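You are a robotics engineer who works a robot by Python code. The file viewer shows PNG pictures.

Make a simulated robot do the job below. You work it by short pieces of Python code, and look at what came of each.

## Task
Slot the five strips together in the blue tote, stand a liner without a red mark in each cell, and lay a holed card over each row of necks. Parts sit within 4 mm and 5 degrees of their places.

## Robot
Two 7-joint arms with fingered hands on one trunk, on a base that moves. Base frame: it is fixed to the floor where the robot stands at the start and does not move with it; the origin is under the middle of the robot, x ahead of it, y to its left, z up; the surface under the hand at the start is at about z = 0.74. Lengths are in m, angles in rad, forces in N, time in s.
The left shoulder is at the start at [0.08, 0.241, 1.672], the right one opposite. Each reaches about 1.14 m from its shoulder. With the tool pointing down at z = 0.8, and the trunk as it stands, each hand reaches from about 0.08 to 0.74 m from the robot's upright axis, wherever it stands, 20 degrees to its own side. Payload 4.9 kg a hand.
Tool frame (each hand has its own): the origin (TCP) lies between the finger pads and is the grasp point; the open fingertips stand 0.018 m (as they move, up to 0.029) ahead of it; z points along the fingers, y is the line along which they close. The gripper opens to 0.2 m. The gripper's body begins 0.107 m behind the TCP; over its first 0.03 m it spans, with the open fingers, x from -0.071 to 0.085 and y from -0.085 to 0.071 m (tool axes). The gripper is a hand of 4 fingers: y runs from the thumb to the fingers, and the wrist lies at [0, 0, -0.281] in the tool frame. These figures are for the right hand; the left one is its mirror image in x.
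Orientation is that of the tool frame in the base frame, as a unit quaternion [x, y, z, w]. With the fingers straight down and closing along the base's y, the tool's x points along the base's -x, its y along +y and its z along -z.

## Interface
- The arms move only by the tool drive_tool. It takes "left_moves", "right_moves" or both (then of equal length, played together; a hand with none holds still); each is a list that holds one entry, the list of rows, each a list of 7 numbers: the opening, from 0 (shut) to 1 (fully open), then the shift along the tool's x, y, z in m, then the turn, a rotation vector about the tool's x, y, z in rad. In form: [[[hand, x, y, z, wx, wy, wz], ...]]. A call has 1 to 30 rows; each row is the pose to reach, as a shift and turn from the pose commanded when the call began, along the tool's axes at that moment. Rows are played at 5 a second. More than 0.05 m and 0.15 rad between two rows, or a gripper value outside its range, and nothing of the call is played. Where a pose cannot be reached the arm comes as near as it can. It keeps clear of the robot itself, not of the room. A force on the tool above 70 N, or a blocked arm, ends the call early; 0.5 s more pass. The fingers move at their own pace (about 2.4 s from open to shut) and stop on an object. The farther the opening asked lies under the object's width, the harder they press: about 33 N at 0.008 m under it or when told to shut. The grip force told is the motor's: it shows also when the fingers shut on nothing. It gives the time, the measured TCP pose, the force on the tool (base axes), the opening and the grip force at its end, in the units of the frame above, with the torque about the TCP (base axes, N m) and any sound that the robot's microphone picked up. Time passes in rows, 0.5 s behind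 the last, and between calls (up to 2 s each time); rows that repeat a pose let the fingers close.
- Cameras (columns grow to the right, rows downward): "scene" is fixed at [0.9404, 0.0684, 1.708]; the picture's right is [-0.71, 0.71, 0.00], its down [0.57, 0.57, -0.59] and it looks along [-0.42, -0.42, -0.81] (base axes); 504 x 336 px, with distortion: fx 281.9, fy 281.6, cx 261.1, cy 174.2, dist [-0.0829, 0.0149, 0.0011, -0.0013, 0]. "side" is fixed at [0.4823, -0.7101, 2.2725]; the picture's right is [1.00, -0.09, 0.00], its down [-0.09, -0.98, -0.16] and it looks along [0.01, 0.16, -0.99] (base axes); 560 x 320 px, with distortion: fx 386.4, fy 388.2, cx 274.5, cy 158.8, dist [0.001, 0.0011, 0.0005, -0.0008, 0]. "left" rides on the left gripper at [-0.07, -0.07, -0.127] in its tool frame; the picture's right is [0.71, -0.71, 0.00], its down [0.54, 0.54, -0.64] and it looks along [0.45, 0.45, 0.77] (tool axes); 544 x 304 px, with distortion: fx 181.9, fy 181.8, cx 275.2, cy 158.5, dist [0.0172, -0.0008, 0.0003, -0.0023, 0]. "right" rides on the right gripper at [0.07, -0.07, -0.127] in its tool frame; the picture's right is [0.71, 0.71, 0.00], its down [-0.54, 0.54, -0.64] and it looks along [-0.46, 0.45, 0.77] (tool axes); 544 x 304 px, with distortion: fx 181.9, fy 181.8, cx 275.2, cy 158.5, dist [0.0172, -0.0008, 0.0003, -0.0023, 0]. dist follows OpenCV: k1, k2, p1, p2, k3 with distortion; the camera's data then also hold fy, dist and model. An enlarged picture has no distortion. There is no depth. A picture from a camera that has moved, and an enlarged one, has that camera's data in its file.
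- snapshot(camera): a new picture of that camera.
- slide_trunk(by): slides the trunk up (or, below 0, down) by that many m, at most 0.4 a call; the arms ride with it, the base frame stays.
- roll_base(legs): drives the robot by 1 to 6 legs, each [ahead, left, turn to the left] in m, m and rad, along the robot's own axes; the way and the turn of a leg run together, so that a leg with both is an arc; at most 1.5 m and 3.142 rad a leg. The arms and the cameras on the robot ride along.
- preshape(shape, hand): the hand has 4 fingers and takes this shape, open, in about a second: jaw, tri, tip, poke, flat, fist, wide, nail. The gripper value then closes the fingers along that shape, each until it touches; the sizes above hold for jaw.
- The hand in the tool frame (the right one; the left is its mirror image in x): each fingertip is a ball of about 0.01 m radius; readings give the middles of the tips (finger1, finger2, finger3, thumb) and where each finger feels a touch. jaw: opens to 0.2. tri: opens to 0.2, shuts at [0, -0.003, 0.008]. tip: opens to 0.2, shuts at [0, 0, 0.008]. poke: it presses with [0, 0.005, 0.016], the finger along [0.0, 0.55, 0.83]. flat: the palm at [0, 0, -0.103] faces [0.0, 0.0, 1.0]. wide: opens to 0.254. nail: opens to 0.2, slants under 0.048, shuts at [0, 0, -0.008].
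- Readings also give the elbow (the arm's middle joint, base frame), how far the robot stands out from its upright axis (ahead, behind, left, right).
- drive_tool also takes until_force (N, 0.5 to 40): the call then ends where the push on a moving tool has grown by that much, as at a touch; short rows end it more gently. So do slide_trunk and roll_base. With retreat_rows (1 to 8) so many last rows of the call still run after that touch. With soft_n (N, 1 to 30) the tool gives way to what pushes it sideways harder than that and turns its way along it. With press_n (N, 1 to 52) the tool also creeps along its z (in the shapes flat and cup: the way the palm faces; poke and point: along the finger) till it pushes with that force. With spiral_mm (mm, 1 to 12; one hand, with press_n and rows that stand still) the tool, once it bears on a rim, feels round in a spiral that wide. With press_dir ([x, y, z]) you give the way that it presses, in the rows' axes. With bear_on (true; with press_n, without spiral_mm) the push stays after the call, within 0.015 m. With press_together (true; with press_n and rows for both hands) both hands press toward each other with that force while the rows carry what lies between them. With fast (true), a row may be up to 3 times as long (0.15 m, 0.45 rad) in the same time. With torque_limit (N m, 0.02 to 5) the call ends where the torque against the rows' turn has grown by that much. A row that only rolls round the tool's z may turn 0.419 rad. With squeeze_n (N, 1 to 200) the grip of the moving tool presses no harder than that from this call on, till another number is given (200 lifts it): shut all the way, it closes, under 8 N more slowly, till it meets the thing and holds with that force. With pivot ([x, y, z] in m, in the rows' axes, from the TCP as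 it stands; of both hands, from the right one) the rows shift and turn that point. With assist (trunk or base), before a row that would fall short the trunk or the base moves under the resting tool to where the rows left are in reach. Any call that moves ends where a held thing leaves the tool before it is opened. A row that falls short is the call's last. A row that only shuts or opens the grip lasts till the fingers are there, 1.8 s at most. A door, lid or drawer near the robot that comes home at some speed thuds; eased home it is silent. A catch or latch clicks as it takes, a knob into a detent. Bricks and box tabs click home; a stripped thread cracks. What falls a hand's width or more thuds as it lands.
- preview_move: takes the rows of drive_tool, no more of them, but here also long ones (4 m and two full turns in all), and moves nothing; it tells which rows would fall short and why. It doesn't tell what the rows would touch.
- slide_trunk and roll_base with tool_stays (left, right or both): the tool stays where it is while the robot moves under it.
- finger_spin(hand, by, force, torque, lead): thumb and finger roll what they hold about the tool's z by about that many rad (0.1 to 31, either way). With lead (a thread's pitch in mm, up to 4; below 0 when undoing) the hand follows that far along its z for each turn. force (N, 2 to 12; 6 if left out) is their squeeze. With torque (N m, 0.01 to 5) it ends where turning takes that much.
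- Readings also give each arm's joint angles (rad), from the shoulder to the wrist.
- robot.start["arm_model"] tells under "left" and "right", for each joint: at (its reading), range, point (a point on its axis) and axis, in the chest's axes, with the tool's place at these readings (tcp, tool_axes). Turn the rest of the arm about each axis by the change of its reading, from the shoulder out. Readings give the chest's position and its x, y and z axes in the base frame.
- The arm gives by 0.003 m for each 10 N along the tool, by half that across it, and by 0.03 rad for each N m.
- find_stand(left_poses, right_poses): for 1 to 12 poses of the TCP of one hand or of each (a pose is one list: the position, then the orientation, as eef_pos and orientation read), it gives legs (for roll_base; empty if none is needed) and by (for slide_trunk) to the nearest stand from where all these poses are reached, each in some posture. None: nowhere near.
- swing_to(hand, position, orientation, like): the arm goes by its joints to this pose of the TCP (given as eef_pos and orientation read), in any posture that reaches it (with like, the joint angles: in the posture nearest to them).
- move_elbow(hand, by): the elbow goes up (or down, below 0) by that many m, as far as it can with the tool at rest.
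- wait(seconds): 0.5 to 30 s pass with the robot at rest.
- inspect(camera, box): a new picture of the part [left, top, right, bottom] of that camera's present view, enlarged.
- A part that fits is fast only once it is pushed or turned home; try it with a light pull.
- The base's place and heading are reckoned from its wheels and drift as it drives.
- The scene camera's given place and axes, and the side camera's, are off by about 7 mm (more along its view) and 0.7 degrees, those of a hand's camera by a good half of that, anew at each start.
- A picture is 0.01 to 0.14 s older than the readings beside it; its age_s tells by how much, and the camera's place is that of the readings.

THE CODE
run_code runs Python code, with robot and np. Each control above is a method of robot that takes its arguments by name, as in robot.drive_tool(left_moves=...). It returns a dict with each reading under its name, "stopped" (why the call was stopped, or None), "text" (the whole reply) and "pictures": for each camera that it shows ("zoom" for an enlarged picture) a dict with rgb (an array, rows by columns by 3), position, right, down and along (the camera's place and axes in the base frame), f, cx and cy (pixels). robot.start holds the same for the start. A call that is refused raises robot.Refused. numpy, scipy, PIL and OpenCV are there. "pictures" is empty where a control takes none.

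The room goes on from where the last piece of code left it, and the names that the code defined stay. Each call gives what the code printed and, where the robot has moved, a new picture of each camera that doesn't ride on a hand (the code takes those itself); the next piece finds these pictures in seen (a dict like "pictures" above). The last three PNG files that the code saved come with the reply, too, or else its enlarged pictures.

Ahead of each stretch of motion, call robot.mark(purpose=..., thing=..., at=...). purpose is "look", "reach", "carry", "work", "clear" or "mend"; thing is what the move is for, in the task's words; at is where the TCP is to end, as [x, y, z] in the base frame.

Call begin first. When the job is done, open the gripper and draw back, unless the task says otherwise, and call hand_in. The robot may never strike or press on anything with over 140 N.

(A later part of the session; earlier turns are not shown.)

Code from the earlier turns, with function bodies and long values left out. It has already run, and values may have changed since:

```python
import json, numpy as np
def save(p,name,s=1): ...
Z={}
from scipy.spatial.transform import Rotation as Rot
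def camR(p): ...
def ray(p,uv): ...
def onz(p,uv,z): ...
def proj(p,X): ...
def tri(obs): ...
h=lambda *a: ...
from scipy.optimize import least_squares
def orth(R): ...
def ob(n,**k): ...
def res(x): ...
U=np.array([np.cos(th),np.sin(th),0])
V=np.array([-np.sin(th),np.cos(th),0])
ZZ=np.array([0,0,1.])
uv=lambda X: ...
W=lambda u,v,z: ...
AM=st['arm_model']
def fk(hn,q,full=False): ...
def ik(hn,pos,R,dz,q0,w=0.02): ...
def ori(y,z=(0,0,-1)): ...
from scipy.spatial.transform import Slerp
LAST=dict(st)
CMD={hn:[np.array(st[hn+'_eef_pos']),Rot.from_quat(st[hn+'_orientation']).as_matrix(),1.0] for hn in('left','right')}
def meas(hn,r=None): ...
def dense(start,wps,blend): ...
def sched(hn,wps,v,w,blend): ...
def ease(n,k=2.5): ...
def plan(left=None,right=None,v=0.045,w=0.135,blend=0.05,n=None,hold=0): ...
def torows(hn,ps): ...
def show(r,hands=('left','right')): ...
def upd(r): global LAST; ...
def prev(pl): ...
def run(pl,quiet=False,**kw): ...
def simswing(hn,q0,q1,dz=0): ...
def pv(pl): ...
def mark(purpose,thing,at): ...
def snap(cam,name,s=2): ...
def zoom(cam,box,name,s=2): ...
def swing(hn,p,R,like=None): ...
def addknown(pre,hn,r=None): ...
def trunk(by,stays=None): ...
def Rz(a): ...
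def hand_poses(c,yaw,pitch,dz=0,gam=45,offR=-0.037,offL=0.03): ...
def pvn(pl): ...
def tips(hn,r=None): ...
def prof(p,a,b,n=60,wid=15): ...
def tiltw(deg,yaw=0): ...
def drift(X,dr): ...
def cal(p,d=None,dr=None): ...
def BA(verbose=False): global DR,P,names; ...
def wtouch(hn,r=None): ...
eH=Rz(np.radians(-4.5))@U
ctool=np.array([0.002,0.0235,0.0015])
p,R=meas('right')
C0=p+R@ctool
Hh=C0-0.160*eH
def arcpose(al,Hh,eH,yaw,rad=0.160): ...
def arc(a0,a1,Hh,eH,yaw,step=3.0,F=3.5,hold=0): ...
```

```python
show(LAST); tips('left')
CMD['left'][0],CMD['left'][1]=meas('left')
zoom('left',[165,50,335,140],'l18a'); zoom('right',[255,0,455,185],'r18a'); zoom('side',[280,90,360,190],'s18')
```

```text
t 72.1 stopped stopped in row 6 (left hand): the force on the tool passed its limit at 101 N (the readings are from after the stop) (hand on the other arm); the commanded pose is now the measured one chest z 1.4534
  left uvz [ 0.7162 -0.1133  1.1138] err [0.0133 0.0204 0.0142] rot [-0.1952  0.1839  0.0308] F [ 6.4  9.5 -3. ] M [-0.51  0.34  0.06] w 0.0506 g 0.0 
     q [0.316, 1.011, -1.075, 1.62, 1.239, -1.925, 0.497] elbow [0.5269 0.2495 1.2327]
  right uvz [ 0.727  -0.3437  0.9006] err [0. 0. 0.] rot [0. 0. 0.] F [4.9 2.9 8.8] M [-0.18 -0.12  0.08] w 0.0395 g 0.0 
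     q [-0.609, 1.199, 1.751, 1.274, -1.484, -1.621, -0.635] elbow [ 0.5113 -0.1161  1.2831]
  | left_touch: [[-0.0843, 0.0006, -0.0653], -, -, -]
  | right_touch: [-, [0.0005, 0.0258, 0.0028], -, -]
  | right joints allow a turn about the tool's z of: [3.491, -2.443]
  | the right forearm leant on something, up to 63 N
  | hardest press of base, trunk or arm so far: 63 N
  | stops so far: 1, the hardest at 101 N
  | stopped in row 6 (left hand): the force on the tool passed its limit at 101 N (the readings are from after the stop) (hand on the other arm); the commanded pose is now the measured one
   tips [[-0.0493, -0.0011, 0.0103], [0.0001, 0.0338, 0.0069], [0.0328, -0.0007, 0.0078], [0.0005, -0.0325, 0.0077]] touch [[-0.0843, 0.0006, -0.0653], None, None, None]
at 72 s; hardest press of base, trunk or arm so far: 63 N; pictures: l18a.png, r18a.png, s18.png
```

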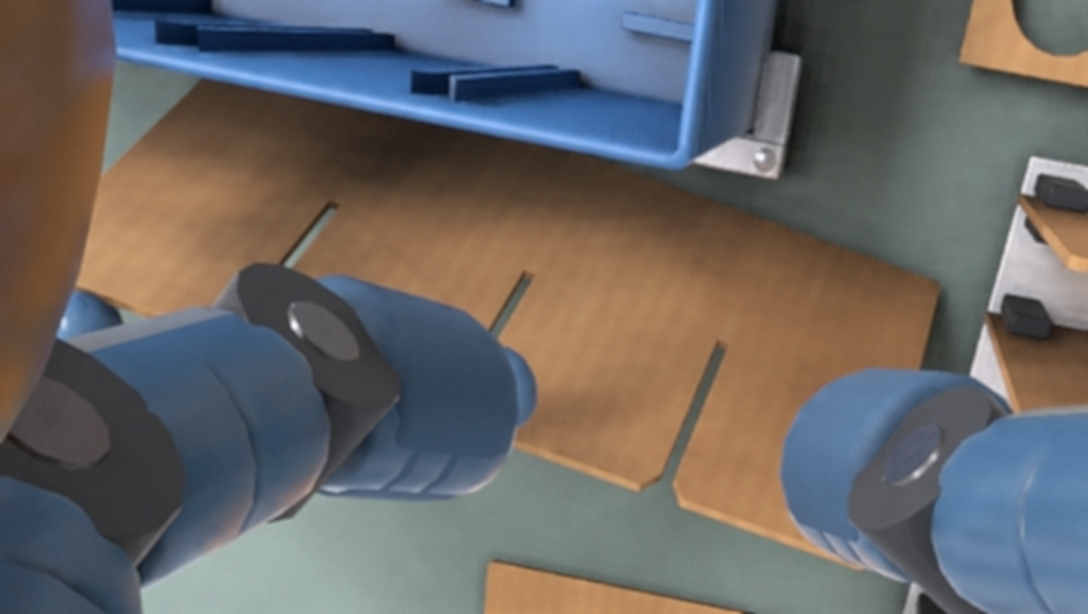

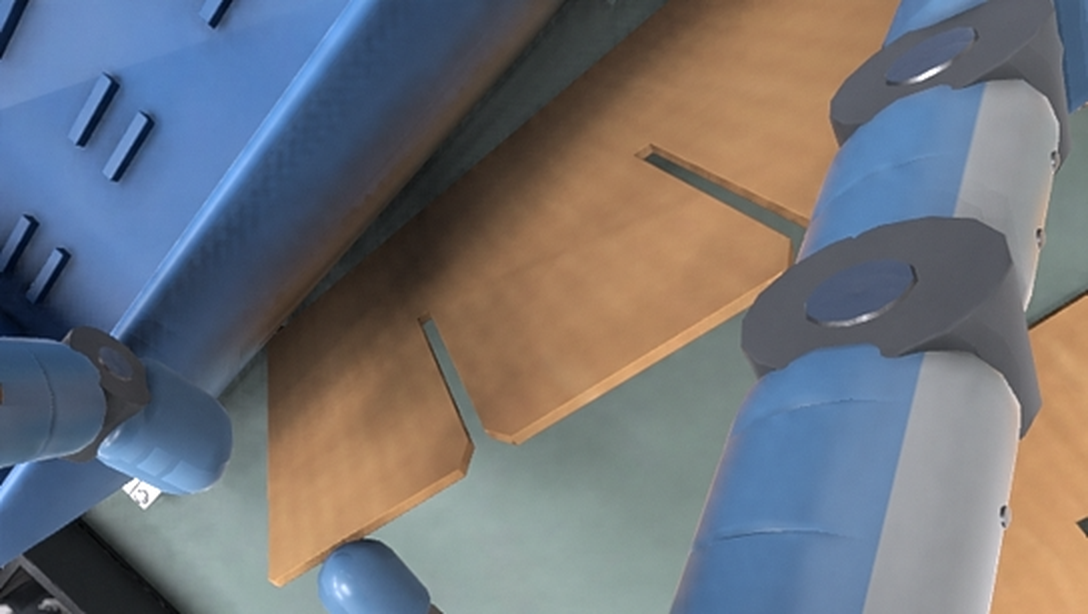

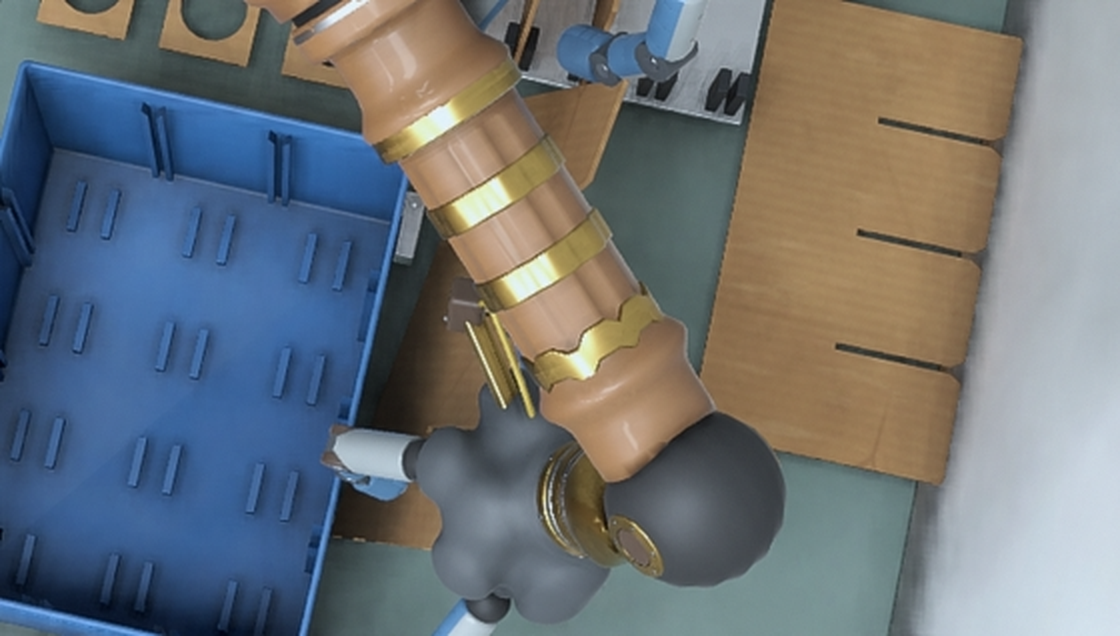

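```python
def fitpose(obs,p0,R0,sig=None):
    # obs: list of (picture name, model point, pixel in the 2x picture)
    def f(x):
        R=Rot.from_rotvec(x[3:]).as_matrix()@R0
        return np.concatenate([proj(cal(Z[n]),p0+x[:3]+R@np.array(m))[0]-h(*q) for n,m,q in obs])
    s=least_squares(f,np.zeros(6),loss='soft_l1',x_scale=0.01); print('rms px',np.sqrt(np.mean(s.fun**2)).round(2),'max',np.abs(s.fun).max().round(2))
    return p0+s.x[:3],Rot.from_rotvec(s.x[3:]).as_matrix()@R0
t=-0.0015
def stripR(al,yaw):
    a=Rz(np.radians(yaw))@V; e=Rz(np.radians(yaw))@U*np.cos(np.radians(al))+ZZ*np.sin(np.radians(al)); return np.array([a,e,np.cross(a,e)]).T
def say(c,R): print('centre',uv(c),'yaw',np.degrees(np.arctan2(-uv(R[:,0])[0],uv(R[:,0])[1])).round(2),'in-plane',np.degrees(np.arcsin(R[2,0])).round(2),'raised',np.degrees(np.arctan2(R[2,1],R[:,1]@np.cross(R[:,0],ZZ))).round(2))
print(uv(stripR(65,-9)[:,2]))
obs=[('l18a',(-.075,0,t),(334,203)),('l18a',(0,0,t),(528,272)),('l18a',(.075,0,t),(721,343)),('l18a',(.146,-.079,t),(939,285)),('l18a',(.0676,.08,t),(641,484)),('l18a',(.0824,.08,t),(682,503)),
('r18a',(-.075,0,t),(423,317)),('r18a',(0,0,t),(643,149)),('r18a',(-.146,.079,t),(270,579)),('r18a',(-.0824,.08,t),(459,468)),('r18a',(-.0676,.08,t),(509,433)),
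('c18',(.146,.079,0),(551,481)),('c18',(.075,0,t),(586,420)),('c18',(0,0,t),(557,331)),('s18',(.146,.079,0),(626,84))]
cS,RS=fitpose(obs,W(.73,-.22,.81),stripR(65,-9)); say(cS,RS)
for m in [(-.147,-.08,0),(.147,-.08,0),(-.147,.08,0),(.147,.08,0)]: print(uv(cS+RS@np.array(m)))
p,R=meas('right'); print('spare tip in strip frame',RS.T@(p+R@np.array(LAST['right_fingertips'][0])-cS),'nail',RS.T@(p+R@np.array(LAST['right_touch'][1])-cS))
```

```text
[ 0.8951 -0.1418 -0.4226]
rms px 1.23 max 3.28
centre [ 0.7316 -0.2182  0.8132] yaw -8.59 in-plane 0.08 raised 64.06
[ 0.675  -0.3582  0.7411]
[ 0.7189 -0.0675  0.7415]
[ 0.7442 -0.3689  0.885 ]
[ 0.7881 -0.0782  0.8854]
spare tip in strip frame [ 0.0194  0.0917 -0.0354] nail [-0.1224  0.0836  0.0004]
at 72 s; hardest press of base, trunk or arm so far: 63 N; pictures: none, as the robot has not moved
```

```python
def chest(r=None):
    r=r or LAST; return np.array(r['chest position']),orth(np.array(r['chest axes']).T)
def fkw(hn,q,dz=0):
    c,Rc=chest(); p,R,ps,ax=fk(hn,q,True); c=c+[0,0,dz]; return Rc@p+c,Rc@R,[Rc@x+c for x in ps]
def ikw(hn,pos,R,q0,dz=0,w=0.02):
    rg=np.array(AM[hn]['range']); q0=np.array(q0,float)
    def f(q):
        p,Rt,_=fkw(hn,q,dz); return np.r_[(p-pos)*10,Rot.from_matrix(Rt@R.T).as_rotvec()*2,w*(q-q0)]
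    s=least_squares(f,np.clip(q0,rg[:,0]+.011,rg[:,1]-.011),bounds=(rg[:,0]+.01,rg[:,1]-.01))
    return s.x,np.linalg.norm(s.fun[:6])
def spheres(hn,q,dz=0,spare=False):
    p,R,ps=fkw(hn,q,dz); S_=[]
    for a,b,r_ in((ps[1],ps[3],.065),(ps[3],ps[4],.06),(ps[4],ps[5],.055),(ps[5],p-R[:,2]*.17,.055)):
        S_+=[np.r_[a+(b-a)*s,r_] for s in np.linspace(0,1,7)]
    S_+=[np.r_[p-R[:,2]*.125,.085],np.r_[p-R[:,2]*.055,.085],np.r_[p,.05],np.r_[p+R@[.07 if hn=='right' else -.07,-.07,-.135],.028]]
    return np.array(S_)
def gap(qL,qR,dz=0):
    A=spheres('left',qL,dz);B=spheres('right',qR,dz)
    return (np.linalg.norm(A[:,None,:3]-B[None,:,:3],axis=2)-A[:,None,3]-B[None,:,3]).min()
def simplan(pl,dz=0,every=2,q0=None):
    q={hn:np.array(LAST[hn+'_joint angles']) for hn in CMD}; q.update(q0 or {}); n=len(list(pl.values())[0])
    for i in list(range(0,n-1,every))+[n-1]:
        s=''
        for hn in pl:
            q[hn],e=ikw(hn,pl[hn][i][0],pl[hn][i][1],q[hn],dz); s+=f" {hn[0]} q={np.round(q[hn],2)} e={e:.3f} el={np.round(uv(fkw(hn,q[hn],dz)[2][3]),2)}"
        print(i,s,'gap',round(gap(q['left'],q['right'],dz),3))
    return q
def pinchpose(cS,RS,x,depth,mis=0,inpl=0):
    a,e,n=RS.T
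    Rh=Rot.from_rotvec(-a*np.radians(mis)).as_matrix()@Rot.from_rotvec(-n*np.radians(inpl)).as_matrix()@ori(n,-e)@Rz(np.radians(45))
    return cS+x*a+(0.08-depth)*e-Rh[:,2]*0.0075,Rh
pL,RL=pinchpose(cS,RS,0.093,0.022,6,5); print(uv(pL),uv(RL[:,2]))
CMD['left'][2]=0.25
pl=plan(left=[(W(.755,-.06,1.10),Slerp([0,1],Rot.from_matrix([CMD['left'][1],RL]))(.3).as_matrix(),0.25),(pL-RL[:,2]*0.12+0.02*V,RL,0.22),(pL-RL[:,2]*0.055,RL,0.21)],v=0.03,blend=0.04)
print(pvn(pl)); simplan(pl); print(pvn(plan(left=[(W(.755,-.06,1.10),),(pL-RL[:,2]*0.12+0.02*V,RL,0.22),(pL,RL,0.21)],v=0.03,blend=0.04)))
print(ikw('left',pL,RL,LAST['left_joint angles']))
```

```text
[ 0.7731 -0.1298  0.8725] [-0.3487 -0.0341 -0.9366]
every row is in reach
0  l q=[ 0.31  1.02 -1.08  1.58  1.24 -1.92  0.46] e=0.000 el=[0.53 0.25 1.23] gap -0.009
2  l q=[ 0.32  1.06 -1.09  1.44  1.26 -1.93  0.28] e=0.000 el=[0.54 0.26 1.25] gap 0.038
4  l q=[ 0.22  1.09 -1.12  1.2   1.25 -1.88  0.07] e=0.000 el=[0.55 0.22 1.26] gap 0.056
6  l q=[ 0.07  1.13 -1.15  0.89  1.24 -1.82 -0.15] e=0.000 el=[0.56 0.16 1.28] gap 0.077
8  l q=[-0.02  1.12 -1.16  0.72  1.22 -1.74 -0.23] e=0.000 el=[0.56 0.12 1.27] gap 0.062
10  l q=[-0.04  1.1  -1.17  0.7   1.22 -1.7  -0.24] e=0.000 el=[0.55 0.11 1.26] gap 0.055
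every row is in reach
(array([-0.0499,  1.0332, -1.176 ,  0.6886,  1.1851, -1.64  , -0.2469]), np.float64(0.0009471806326278149))
at 72 s; hardest press of base, trunk or arm so far: 63 N; pictures: scene, side
```

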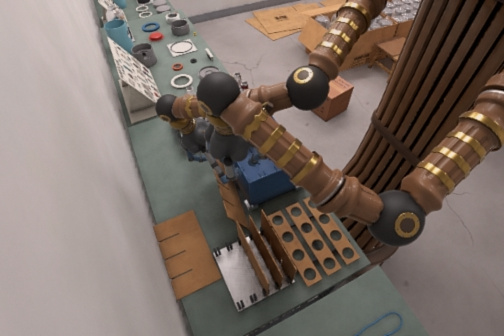

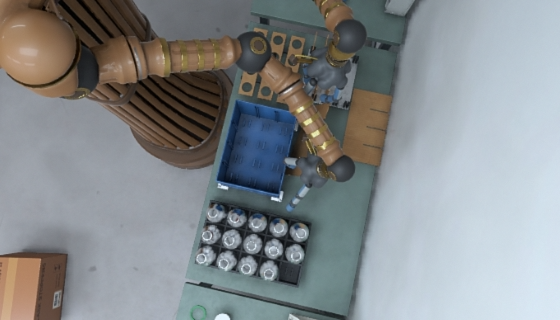

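```python
mark('mend','left hand off the right forearm, toward the near long strip',pl['left'][-1][0])
r=run(pl); show(r,('right',)); tips('left')
snap('left','l19'); snap('right','r19'); zoom('scene',[160,130,280,250],'c19')
```

```text
t 75.8 stopped None chest z 1.4507
  left uvz [ 0.8003 -0.1224  0.9257] err [0.0079 0.0056 0.0017] rot [ 0.0471 -0.0536 -0.0038] F [ 1.1 -0.4  0.1] M [ 0.03 -0.01  0.02] w 0.0422 g 0.0 
     q [0.019, 1.164, -1.396, 0.799, 1.358, -1.632, -0.152] elbow [0.5614 0.1293 1.2806]
  | right_touch: [-, [0.0021, 0.0226, 0.0013], -, -]
  | left joints allow a turn about the tool's z of: [2.793, -3.142]
  | the right forearm leant on something, up to 8 N
  | hardest press of base, trunk or arm so far: 63 N
  | stops so far: 1, the hardest at 101 N
t 75.8 stopped None chest z 1.4507
  right uvz [ 0.7267 -0.3429  0.8982] err [-0.0003  0.0007 -0.0024] rot [-0.0052  0.0036 -0.0017] F [2.7 0.8 6. ] M [ 0.   -0.18  0.03] w 0.0399 g 0.1 
     q [-0.611, 1.199, 1.747, 1.278, -1.489, -1.623, -0.634] elbow [ 0.5113 -0.1155  1.2825]
  | right_touch: [-, [0.0021, 0.0226, 0.0013], -, -]
  | left joints allow a turn about the tool's z of: [2.793, -3.142]
  | the right forearm leant on something, up to 8 N
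  | hardest press of base, trunk or arm so far: 63 N
  | stops so far: 1, the hardest at 101 N
   tips [[-0.0313, 0.0003, 0.0075], [-0.0002, 0.0314, 0.0076], [0.0302, -0.0001, 0.0079], [0.0002, -0.031, 0.0077]] touch None
at 76 s; hardest press of base, trunk or arm so far: 63 N; pictures: scene, side, l19.png, r19.png, c19.png
```

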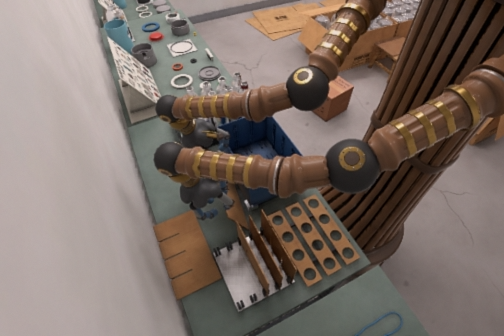

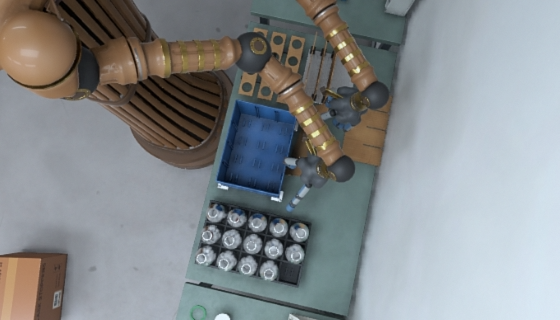

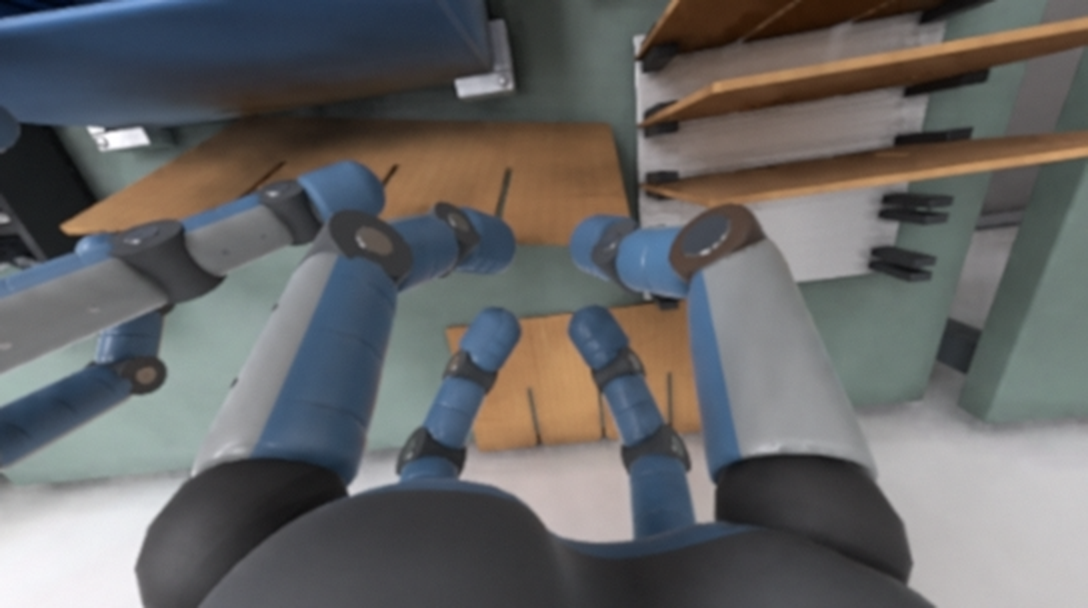

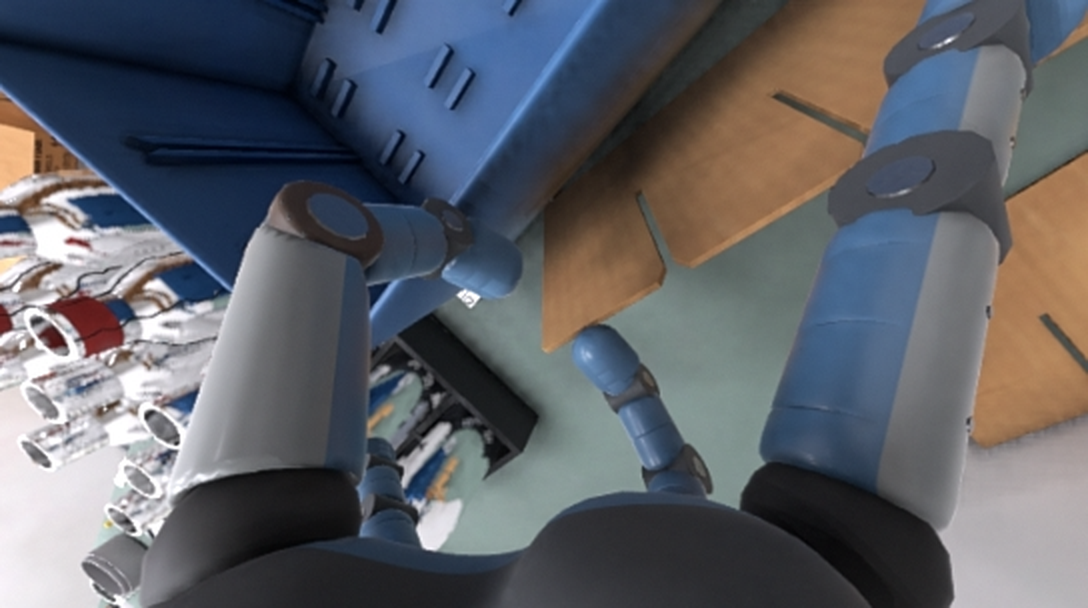

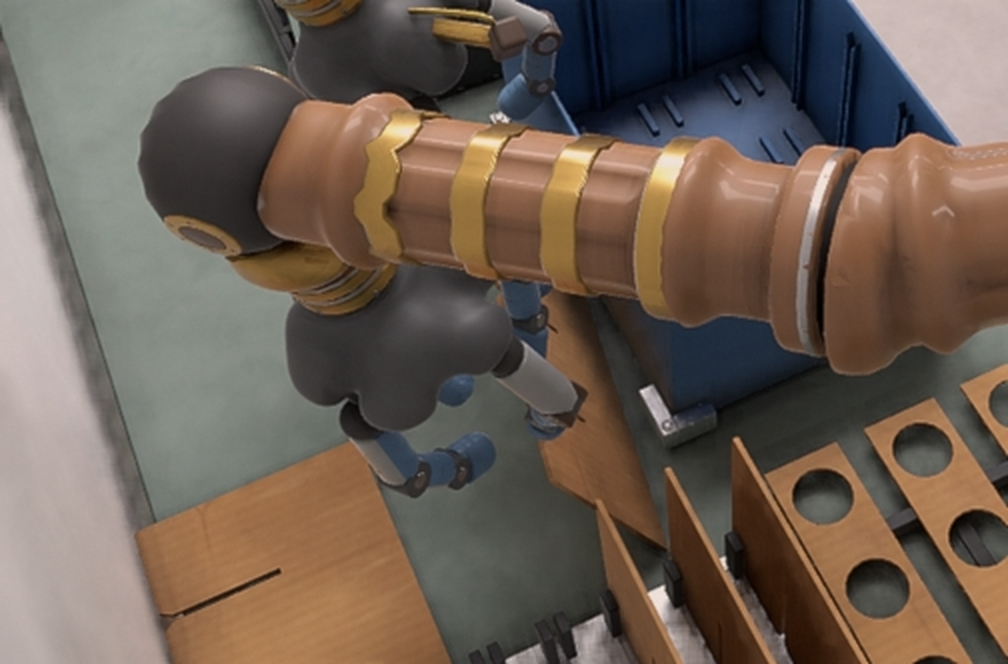

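```python
CMD['left'][0],CMD['left'][1]=meas('left')
def toolpt(n,hn,q,axis,val,r=None):
    p,R=meas(hn,r); o,d=ray(cal(Z[n]),h(*q)); o=R.T@(o-p); d=R.T@d; return o+d*(val-o[axis])/d[axis]
print('f1 PIP',toolpt('l19','left',(372,241),1,-0.012),'DIP',toolpt('l19','left',(452,219),1,-0.011))
print('th PIP',toolpt('l19','left',(708,238),0,-0.012),'DIP',toolpt('l19','left',(618,232),0,-0.011))
zoom('left',[20,45,330,135],'l19a'); zoom('right',[255,0,455,185],'r19a')
```

```text
f1 PIP [-0.0695 -0.012  -0.0494] DIP [-0.0551 -0.011  -0.0143]
th PIP [-0.012  -0.0677 -0.0466] DIP [-0.011  -0.0456 -0.0109]
at 76 s; hardest press of base, trunk or arm so far: 63 N; pictures: l19a.png, r19a.png
```

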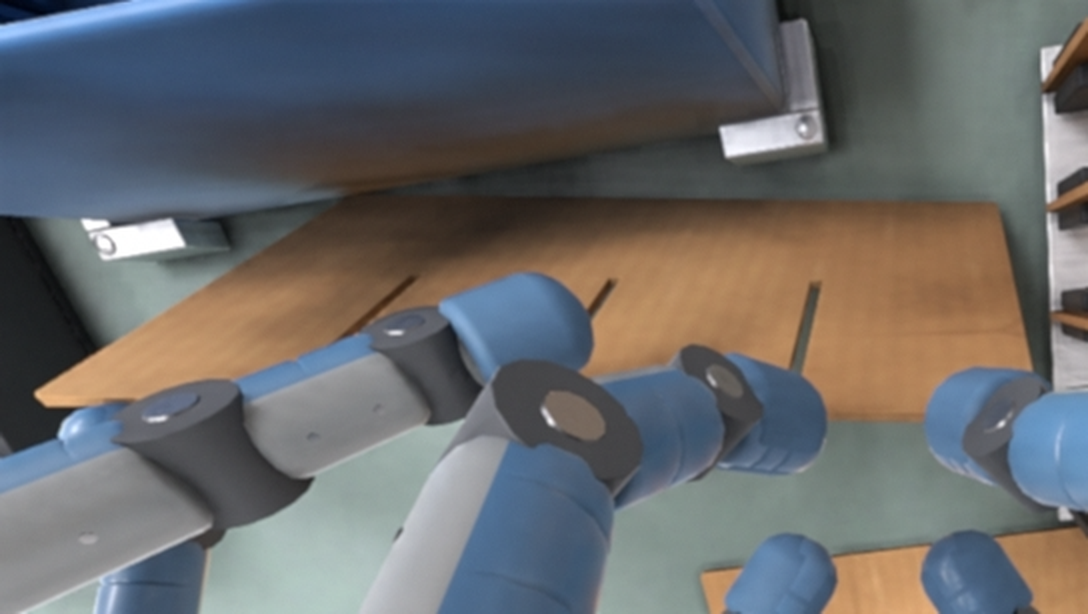

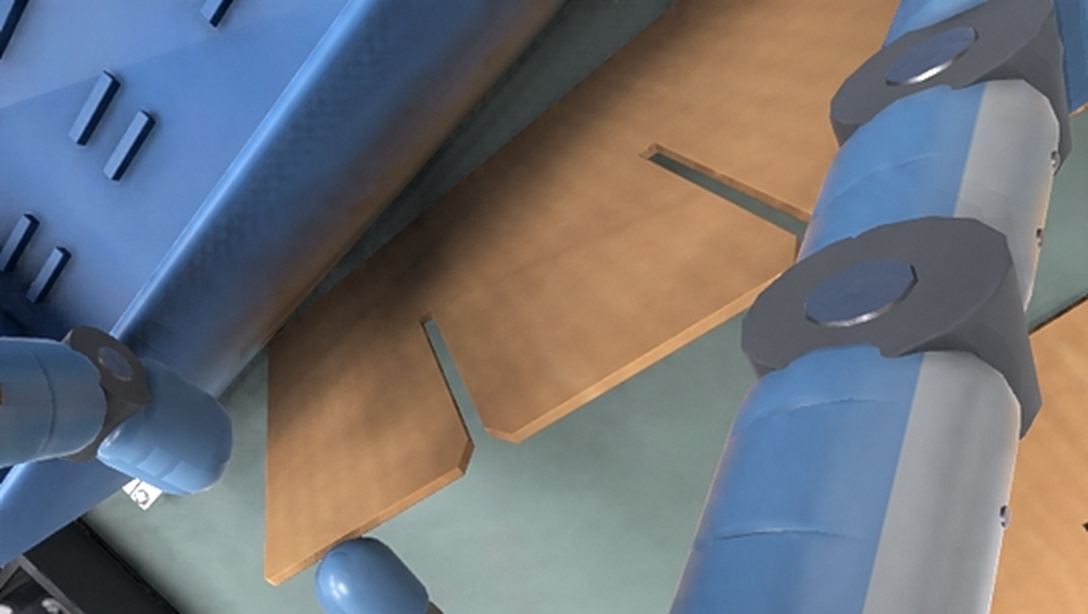

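```python
obs=[('l19a',(-.075,0,t),(413,277)),('l19a',(0,0,t),(613,280)),('l19a',(.075,0,t),(816,283)),('l19a',(.146,-.079,t),(998,204)),('l19a',(-.146,.079,t),(34,393)),
('r19a',(-.075,0,t),(425,317)),('r19a',(0,0,t),(648,149)),('r19a',(-.146,.079,t),(266,578)),('r19a',(-.0824,.08,t),(458,467)),('r19a',(-.0676,.08,t),(509,432)),('c19',(.146,.079,0),(550,482))]
cS,RS=fitpose(obs,cS,RS); say(cS,RS)
pL,RL=pinchpose(cS,RS,0.093,0.021,6,5); print(uv(pL))
mark('reach','near long strip',pL)
pl=plan(left=[(pL-RL[:,2]*0.035,RL,0.21),(pL,RL,0.19)],v=0.014,blend=0.015); print(pvn(pl))
r=run(pl); show(r,('right',)); tips('left')
p,R=meas('left'); print([RS.T@(p+R@np.array(x)-cS) for x in r['left_fingertips']])
snap('left','l20'); zoom('scene',[180,160,270,240],'c20')
```

```text
rms px 0.95 max 1.83
centre [ 0.7329 -0.2176  0.8148] yaw -8.65 in-plane -0.3 raised 65.41
[ 0.7736 -0.1287  0.875 ]
every row is in reach
t 77.4 stopped None chest z 1.4532
  left uvz [ 0.774  -0.1309  0.8772] err [ 0.0004 -0.0021  0.0022] rot [0.0028 0.0042 0.0015] F [ 0.   0.  -0.1] M [ 0.    0.   -0.02] w 0.0385 g 0.1 
     q [0.028, 1.093, -1.4, 0.792, 1.37, -1.567, -0.18] elbow [0.5467 0.1341 1.2531]
  | right_touch: [-, [0.0012, 0.0225, 0.0017], -, -]
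  | left joints allow a turn about the tool's z of: [2.793, -3.142]
  | hardest press of base, trunk or arm so far: 63 N
  | stops so far: 1, the hardest at 101 N
t 77.4 stopped None chest z 1.4532
  right uvz [ 0.7266 -0.3429  0.8982] err [-0.0005  0.0008 -0.0024] rot [-0.0052  0.0036 -0.0017] F [1.9 0.9 4.7] M [ 0.01 -0.12  0.01] w 0.0403 g 0.0 
     q [-0.611, 1.197, 1.749, 1.274, -1.487, -1.621, -0.632] elbow [ 0.5113 -0.1155  1.2825]
  | right_touch: [-, [0.0012, 0.0225, 0.0017], -, -]
  | left joints allow a turn about the tool's z of: [2.793, -3.142]
  | hardest press of base, trunk or arm so far: 63 N
  | stops so far: 1, the hardest at 101 N
   tips [[-0.0288, -0.0004, 0.0079], [0.0001, 0.0284, 0.0089], [0.0285, 0.0, 0.0083], [-0.0002, -0.0291, 0.0081]] touch None
[array([ 0.0708,  0.0605, -0.0209]), array([0.0709, 0.0636, 0.0198]), array([0.111 , 0.0607, 0.02  ]), array([ 0.1112,  0.0568, -0.0207])]
at 77 s; hardest press of base, trunk or arm so far: 63 N; pictures: scene, side, l20.png, c20.png
```

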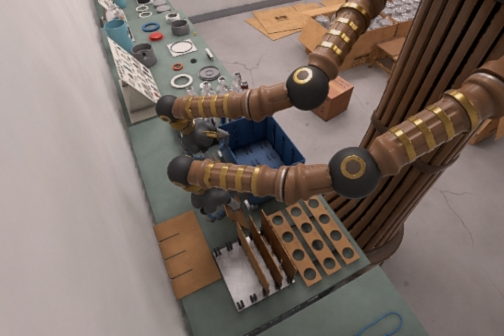

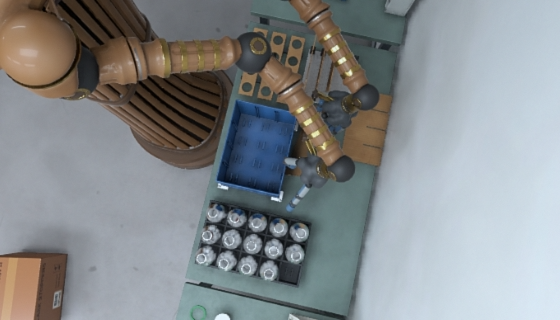

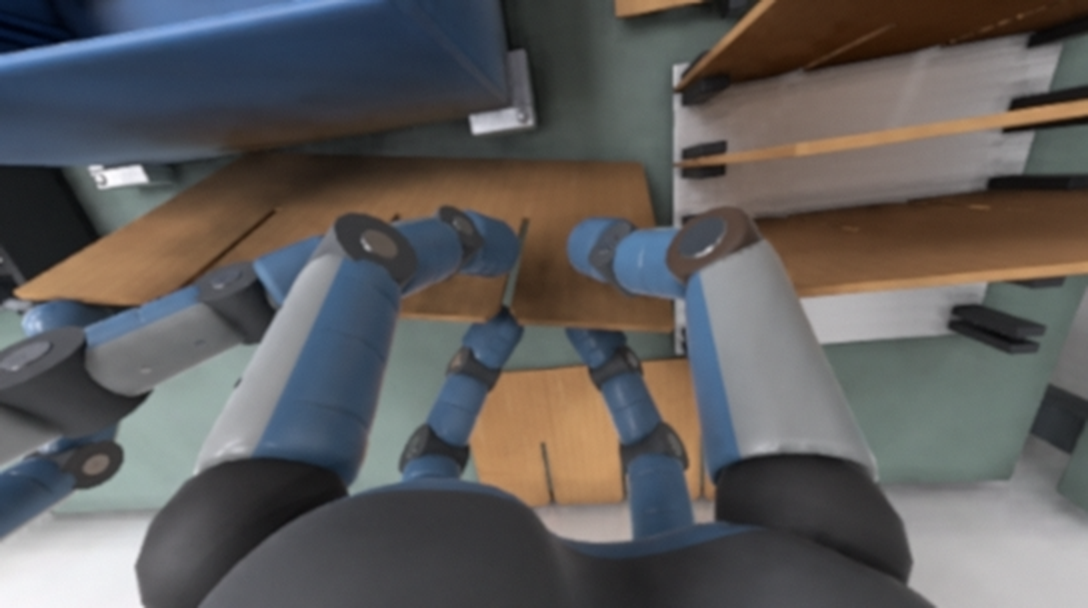

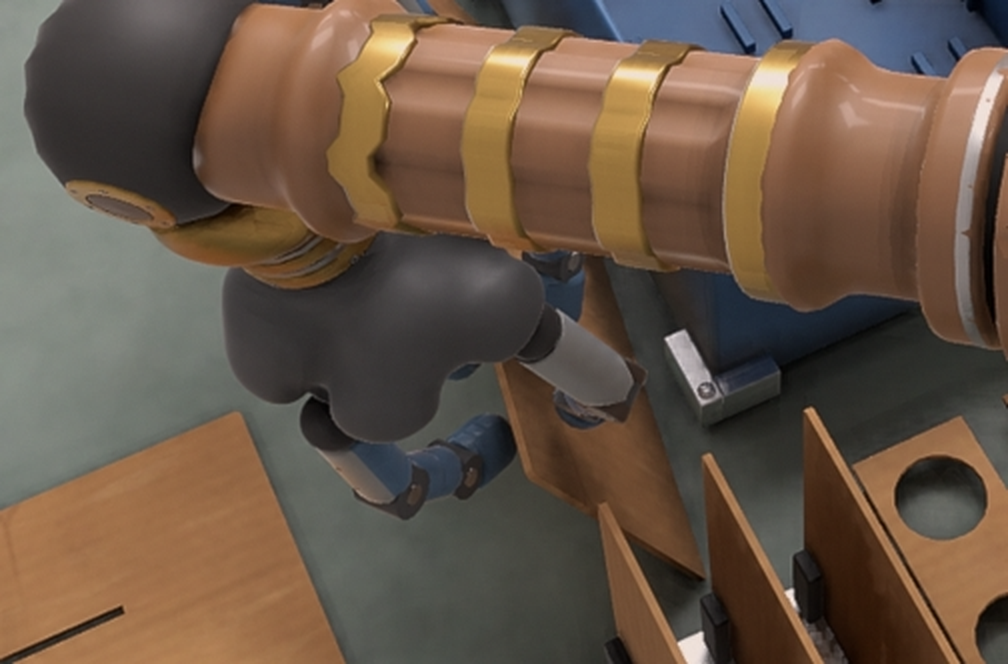

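```python
p,R,o=CMD['left']; p=p+0.003*RS[:,0]-0.0015*RS[:,1]
r=run({'left':[[p,R,o] for o in (0.14,0.09,0.0,0.0,0.0)]},squeeze_n=25); show(r,('right',)); tips('left')
p,R=meas('left'); print([RS.T@(p+R@np.array(x)-cS) for x in r['left_fingertips']])
snap('left','l21')
```

```text
t 79.6 stopped None chest z 1.4532
  left uvz [ 0.7761 -0.1289  0.8744] err [ 0.0026 -0.0032  0.0007] rot [0.0037 0.0068 0.0013] F [-1.2 -0.9 -0.7] M [-0.03  0.12  0.06] w 0.02 g 24.5 
     q [0.028, 1.091, -1.398, 0.785, 1.368, -1.567, -0.185] elbow [0.5473 0.1339 1.251 ]
  | left_mean force: [-0.69, -0.36, -0.01]
  | left_touch: [[-0.0073, 0.0017, 0.0075], [-0.0009, 0.0072, 0.0028], [0.0064, -0.0009, 0.0025], [0.0037, -0.0072, 0.0053]]
  | right_mean force: [2.74, -1.0, 6.46]
  | right_touch: [-, [0.0043, 0.0243, 0.0011], -, -]
  | left joints allow a turn about the tool's z of: [2.793, -3.142]
  | hardest press of base, trunk or arm so far: 63 N
  | stops so far: 1, the hardest at 101 N
t 79.6 stopped None chest z 1.4532
  right uvz [ 0.7263 -0.3435  0.8982] err [-0.0007  0.0002 -0.0024] rot [-0.0055  0.0039 -0.0034] F [2.4 0.2 6.9] M [-0.03 -0.18 -0.01] w 0.0408 g 0.1 
     q [-0.609, 1.197, 1.749, 1.274, -1.487, -1.621, -0.632] elbow [ 0.5124 -0.1151  1.2805]
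  | left_mean force: [-0.69, -0.36, -0.01]
  | left_touch: [[-0.0073, 0.0017, 0.0075], [-0.0009, 0.0072, 0.0028], [0.0064, -0.0009, 0.0025], [0.0037, -0.0072, 0.0053]]
  | right_mean force: [2.74, -1.0, 6.46]
  | right_touch: [-, [0.0043, 0.0243, 0.0011], -, -]
  | left joints allow a turn about the tool's z of: [2.793, -3.142]
  | hardest press of base, trunk or arm so far: 63 N
  | stops so far: 1, the hardest at 101 N
   tips [[-0.0111, -0.0006, 0.0038], [-0.0002, 0.0114, 0.0039], [0.0114, 0.0006, 0.0043], [-0.0006, -0.0123, 0.0041]] touch [[-0.0073, 0.0017, 0.0075], [-0.0009, 0.0072, 0.0028], [0.0064, -0.0009, 0.0025], [0.0037, -0.0072, 0.0053]]
[array([ 0.0862,  0.0629, -0.0062]), array([0.0854, 0.0645, 0.0099]), array([0.1012, 0.0628, 0.0106]), array([ 0.1018,  0.0612, -0.0069])]
at 80 s; hardest press of base, trunk or arm so far: 63 N; pictures: scene, side, l21.png
```

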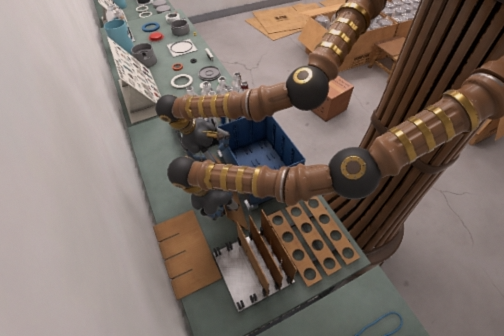

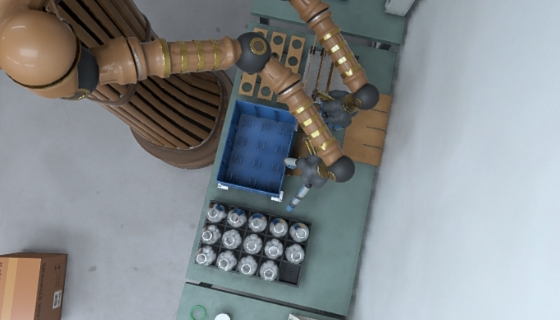

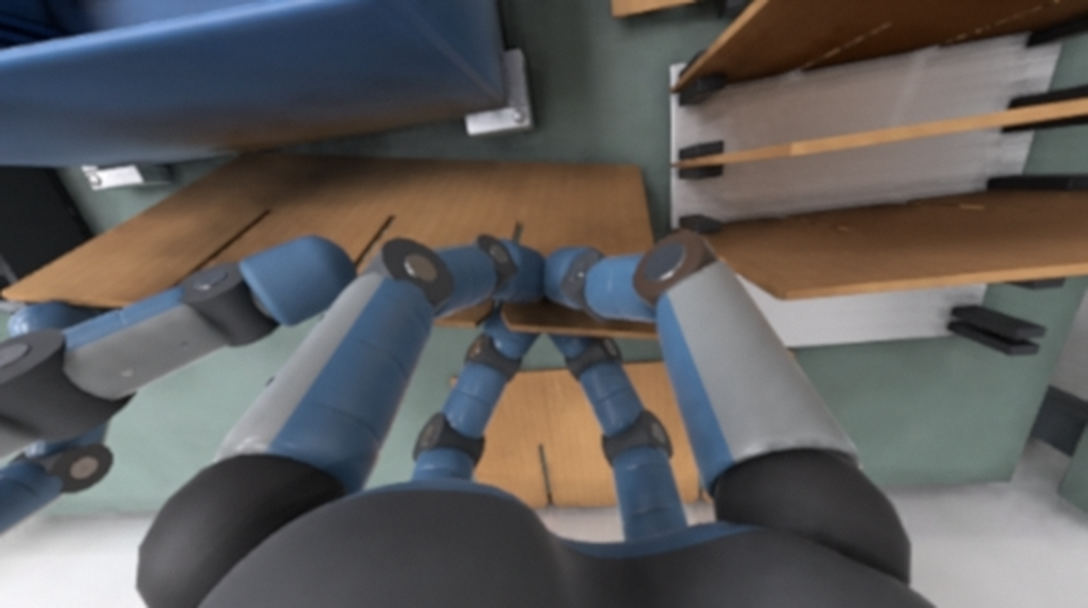

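```python
CMD['right'][0],CMD['right'][1]=meas('right'); p,R,o=CMD['right']
Rp=Rz(np.radians(-25))@Rot.from_rotvec(-V*np.radians(12)).as_matrix()@ori(U)
pl=plan(right=[(p+0.025*RS[:,1],R,0.2),(W(.76,-.37,1.01),tiltw(10,-8)),(W(.82,-.72,1.04),Rp)],blend=[0.012,0.06],v=0.042); print(len(pl['right']),pvn(pl)); q=simplan(pl)
```

```text
14 every row is in reach
0  r q=[-0.59  1.21  1.74  1.26 -1.5  -1.63 -0.63] e=0.000 el=[ 0.52 -0.12  1.29] gap 0.058
2  r q=[-0.64  1.28  1.69  1.43 -1.47 -1.62 -0.7 ] e=0.000 el=[ 0.52 -0.1   1.32] gap 0.079
4  r q=[-0.59  1.32  1.65  1.53 -1.41 -1.57 -0.78] e=0.000 el=[ 0.53 -0.11  1.34] gap 0.129
6  r q=[-0.47  1.32  1.63  1.52 -1.36 -1.52 -0.81] e=0.000 el=[ 0.56 -0.16  1.34] gap 0.163
8  r q=[-0.35  1.33  1.61  1.48 -1.31 -1.46 -0.83] e=0.000 el=[ 0.57 -0.21  1.34] gap 0.196
10  r q=[-0.21  1.34  1.6   1.4  -1.26 -1.41 -0.83] e=0.000 el=[ 0.59 -0.26  1.35] gap 0.232
12  r q=[-0.1   1.35  1.59  1.32 -1.22 -1.36 -0.82] e=0.000 el=[ 0.59 -0.31  1.35] gap 0.267
13  r q=[-0.08  1.35  1.59  1.3  -1.21 -1.35 -0.82] e=0.000 el=[ 0.59 -0.32  1.36] gap 0.273
at 80 s; hardest press of base, trunk or arm so far: 63 N; pictures: scene, side
```

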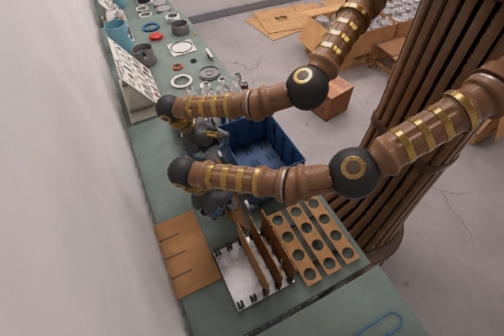

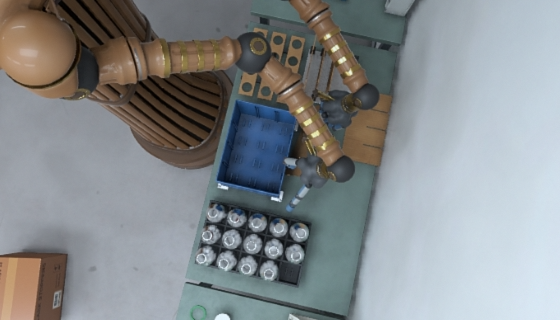

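```python
mark('clear','near long strip',W(.82,-.72,1.04))
pl=plan(right=[(p+0.022*RS[:,1],R,0.2),(W(.765,-.395,1.015),tiltw(10,-8)),(W(.82,-.72,1.04),Rp)],blend=[0.012,0.05],v=0.04)
r=run(pl); show(r,('left',))
if not r['stopped']:
    r=upd(robot.move_elbow(hand='right',by=-0.25)); show(r,('right',))
    c,Rc=chest(); sh=fkw('right',r['right_joint angles'])[2]; print('shoulder',uv(sh[1]),'wrist',uv(sh[5]))
snap('left','l22'); snap('right','r22')
```

```text
t 83.5 stopped None chest z 1.4518
  right uvz [ 0.8237 -0.7225  1.0362] err [ 0.0037 -0.0025 -0.0038] rot [0.0026 0.0024 0.0003] F [-0.2 -0.2 -0.8] M [ 0.01 -0.01  0.02] w 0.0394 g 0.1 
     q [-0.087, 1.361, 1.6, 1.307, -1.22, -1.342, -0.815] elbow [ 0.5887 -0.3222  1.3561]
  | left_touch: [[-0.0063, 0.0017, 0.0061], [-0.0013, 0.0069, 0.0025], [0.0056, -0.0019, 0.0029], [0.0024, -0.0068, 0.0043]]
  | right joints allow a turn about the tool's z of: [3.84, -3.316]
  | hardest press of base, trunk or arm so far: 63 N
  | stops so far: 1, the hardest at 101 N
t 83.5 stopped None chest z 1.4518
  left uvz [ 0.7757 -0.13    0.8764] err [ 0.0023 -0.0043  0.0027] rot [0.0028 0.0042 0.0015] F [ 0.4 -0.6  2.5] M [-0.02  0.04  0.02] w 0.02 g 24.6 
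     q [0.035, 1.098, -1.415, 0.796, 1.384, -1.562, -0.182] elbow [0.5472 0.1371 1.2557]
  | left_touch: [[-0.0063, 0.0017, 0.0061], [-0.0013, 0.0069, 0.0025], [0.0056, -0.0019, 0.0029], [0.0024, -0.0068, 0.0043]]
  | right joints allow a turn about the tool's z of: [3.84, -3.316]
  | hardest press of base, trunk or arm so far: 63 N
  | stops so far: 1, the hardest at 101 N
t 86.4 stopped None chest z 1.4527
  right uvz [ 0.8228 -0.7219  1.0351] err [ 0.0028 -0.0019 -0.0049] rot [-0.0026  0.0082 -0.0023] F [-0.4  0.3  0.6] M [-0.01  0.02 -0.04] w 0.0394 g 0.1 
     q [0.426, 0.768, 0.204, 1.306, -0.119, -1.85, -0.195] elbow [ 0.4554 -0.4702  1.1579]
  | left_touch: [[-0.0071, 0.0027, 0.0058], [-0.0007, 0.0066, 0.0033], [0.0063, -0.0016, 0.0024], [0.0029, -0.0074, 0.0043]]
  | right hand out of reach, approached as far as the arm can: row 1
  | hardest press of base, trunk or arm so far: 63 N
  | stops so far: 1, the hardest at 101 N
shoulder [ 0.152  -0.3192  1.4528] wrist [ 0.7682 -0.6929  1.3148]
at 86 s; hardest press of base, trunk or arm so far: 63 N; pictures: scene, side, l22.png, r22.png
```

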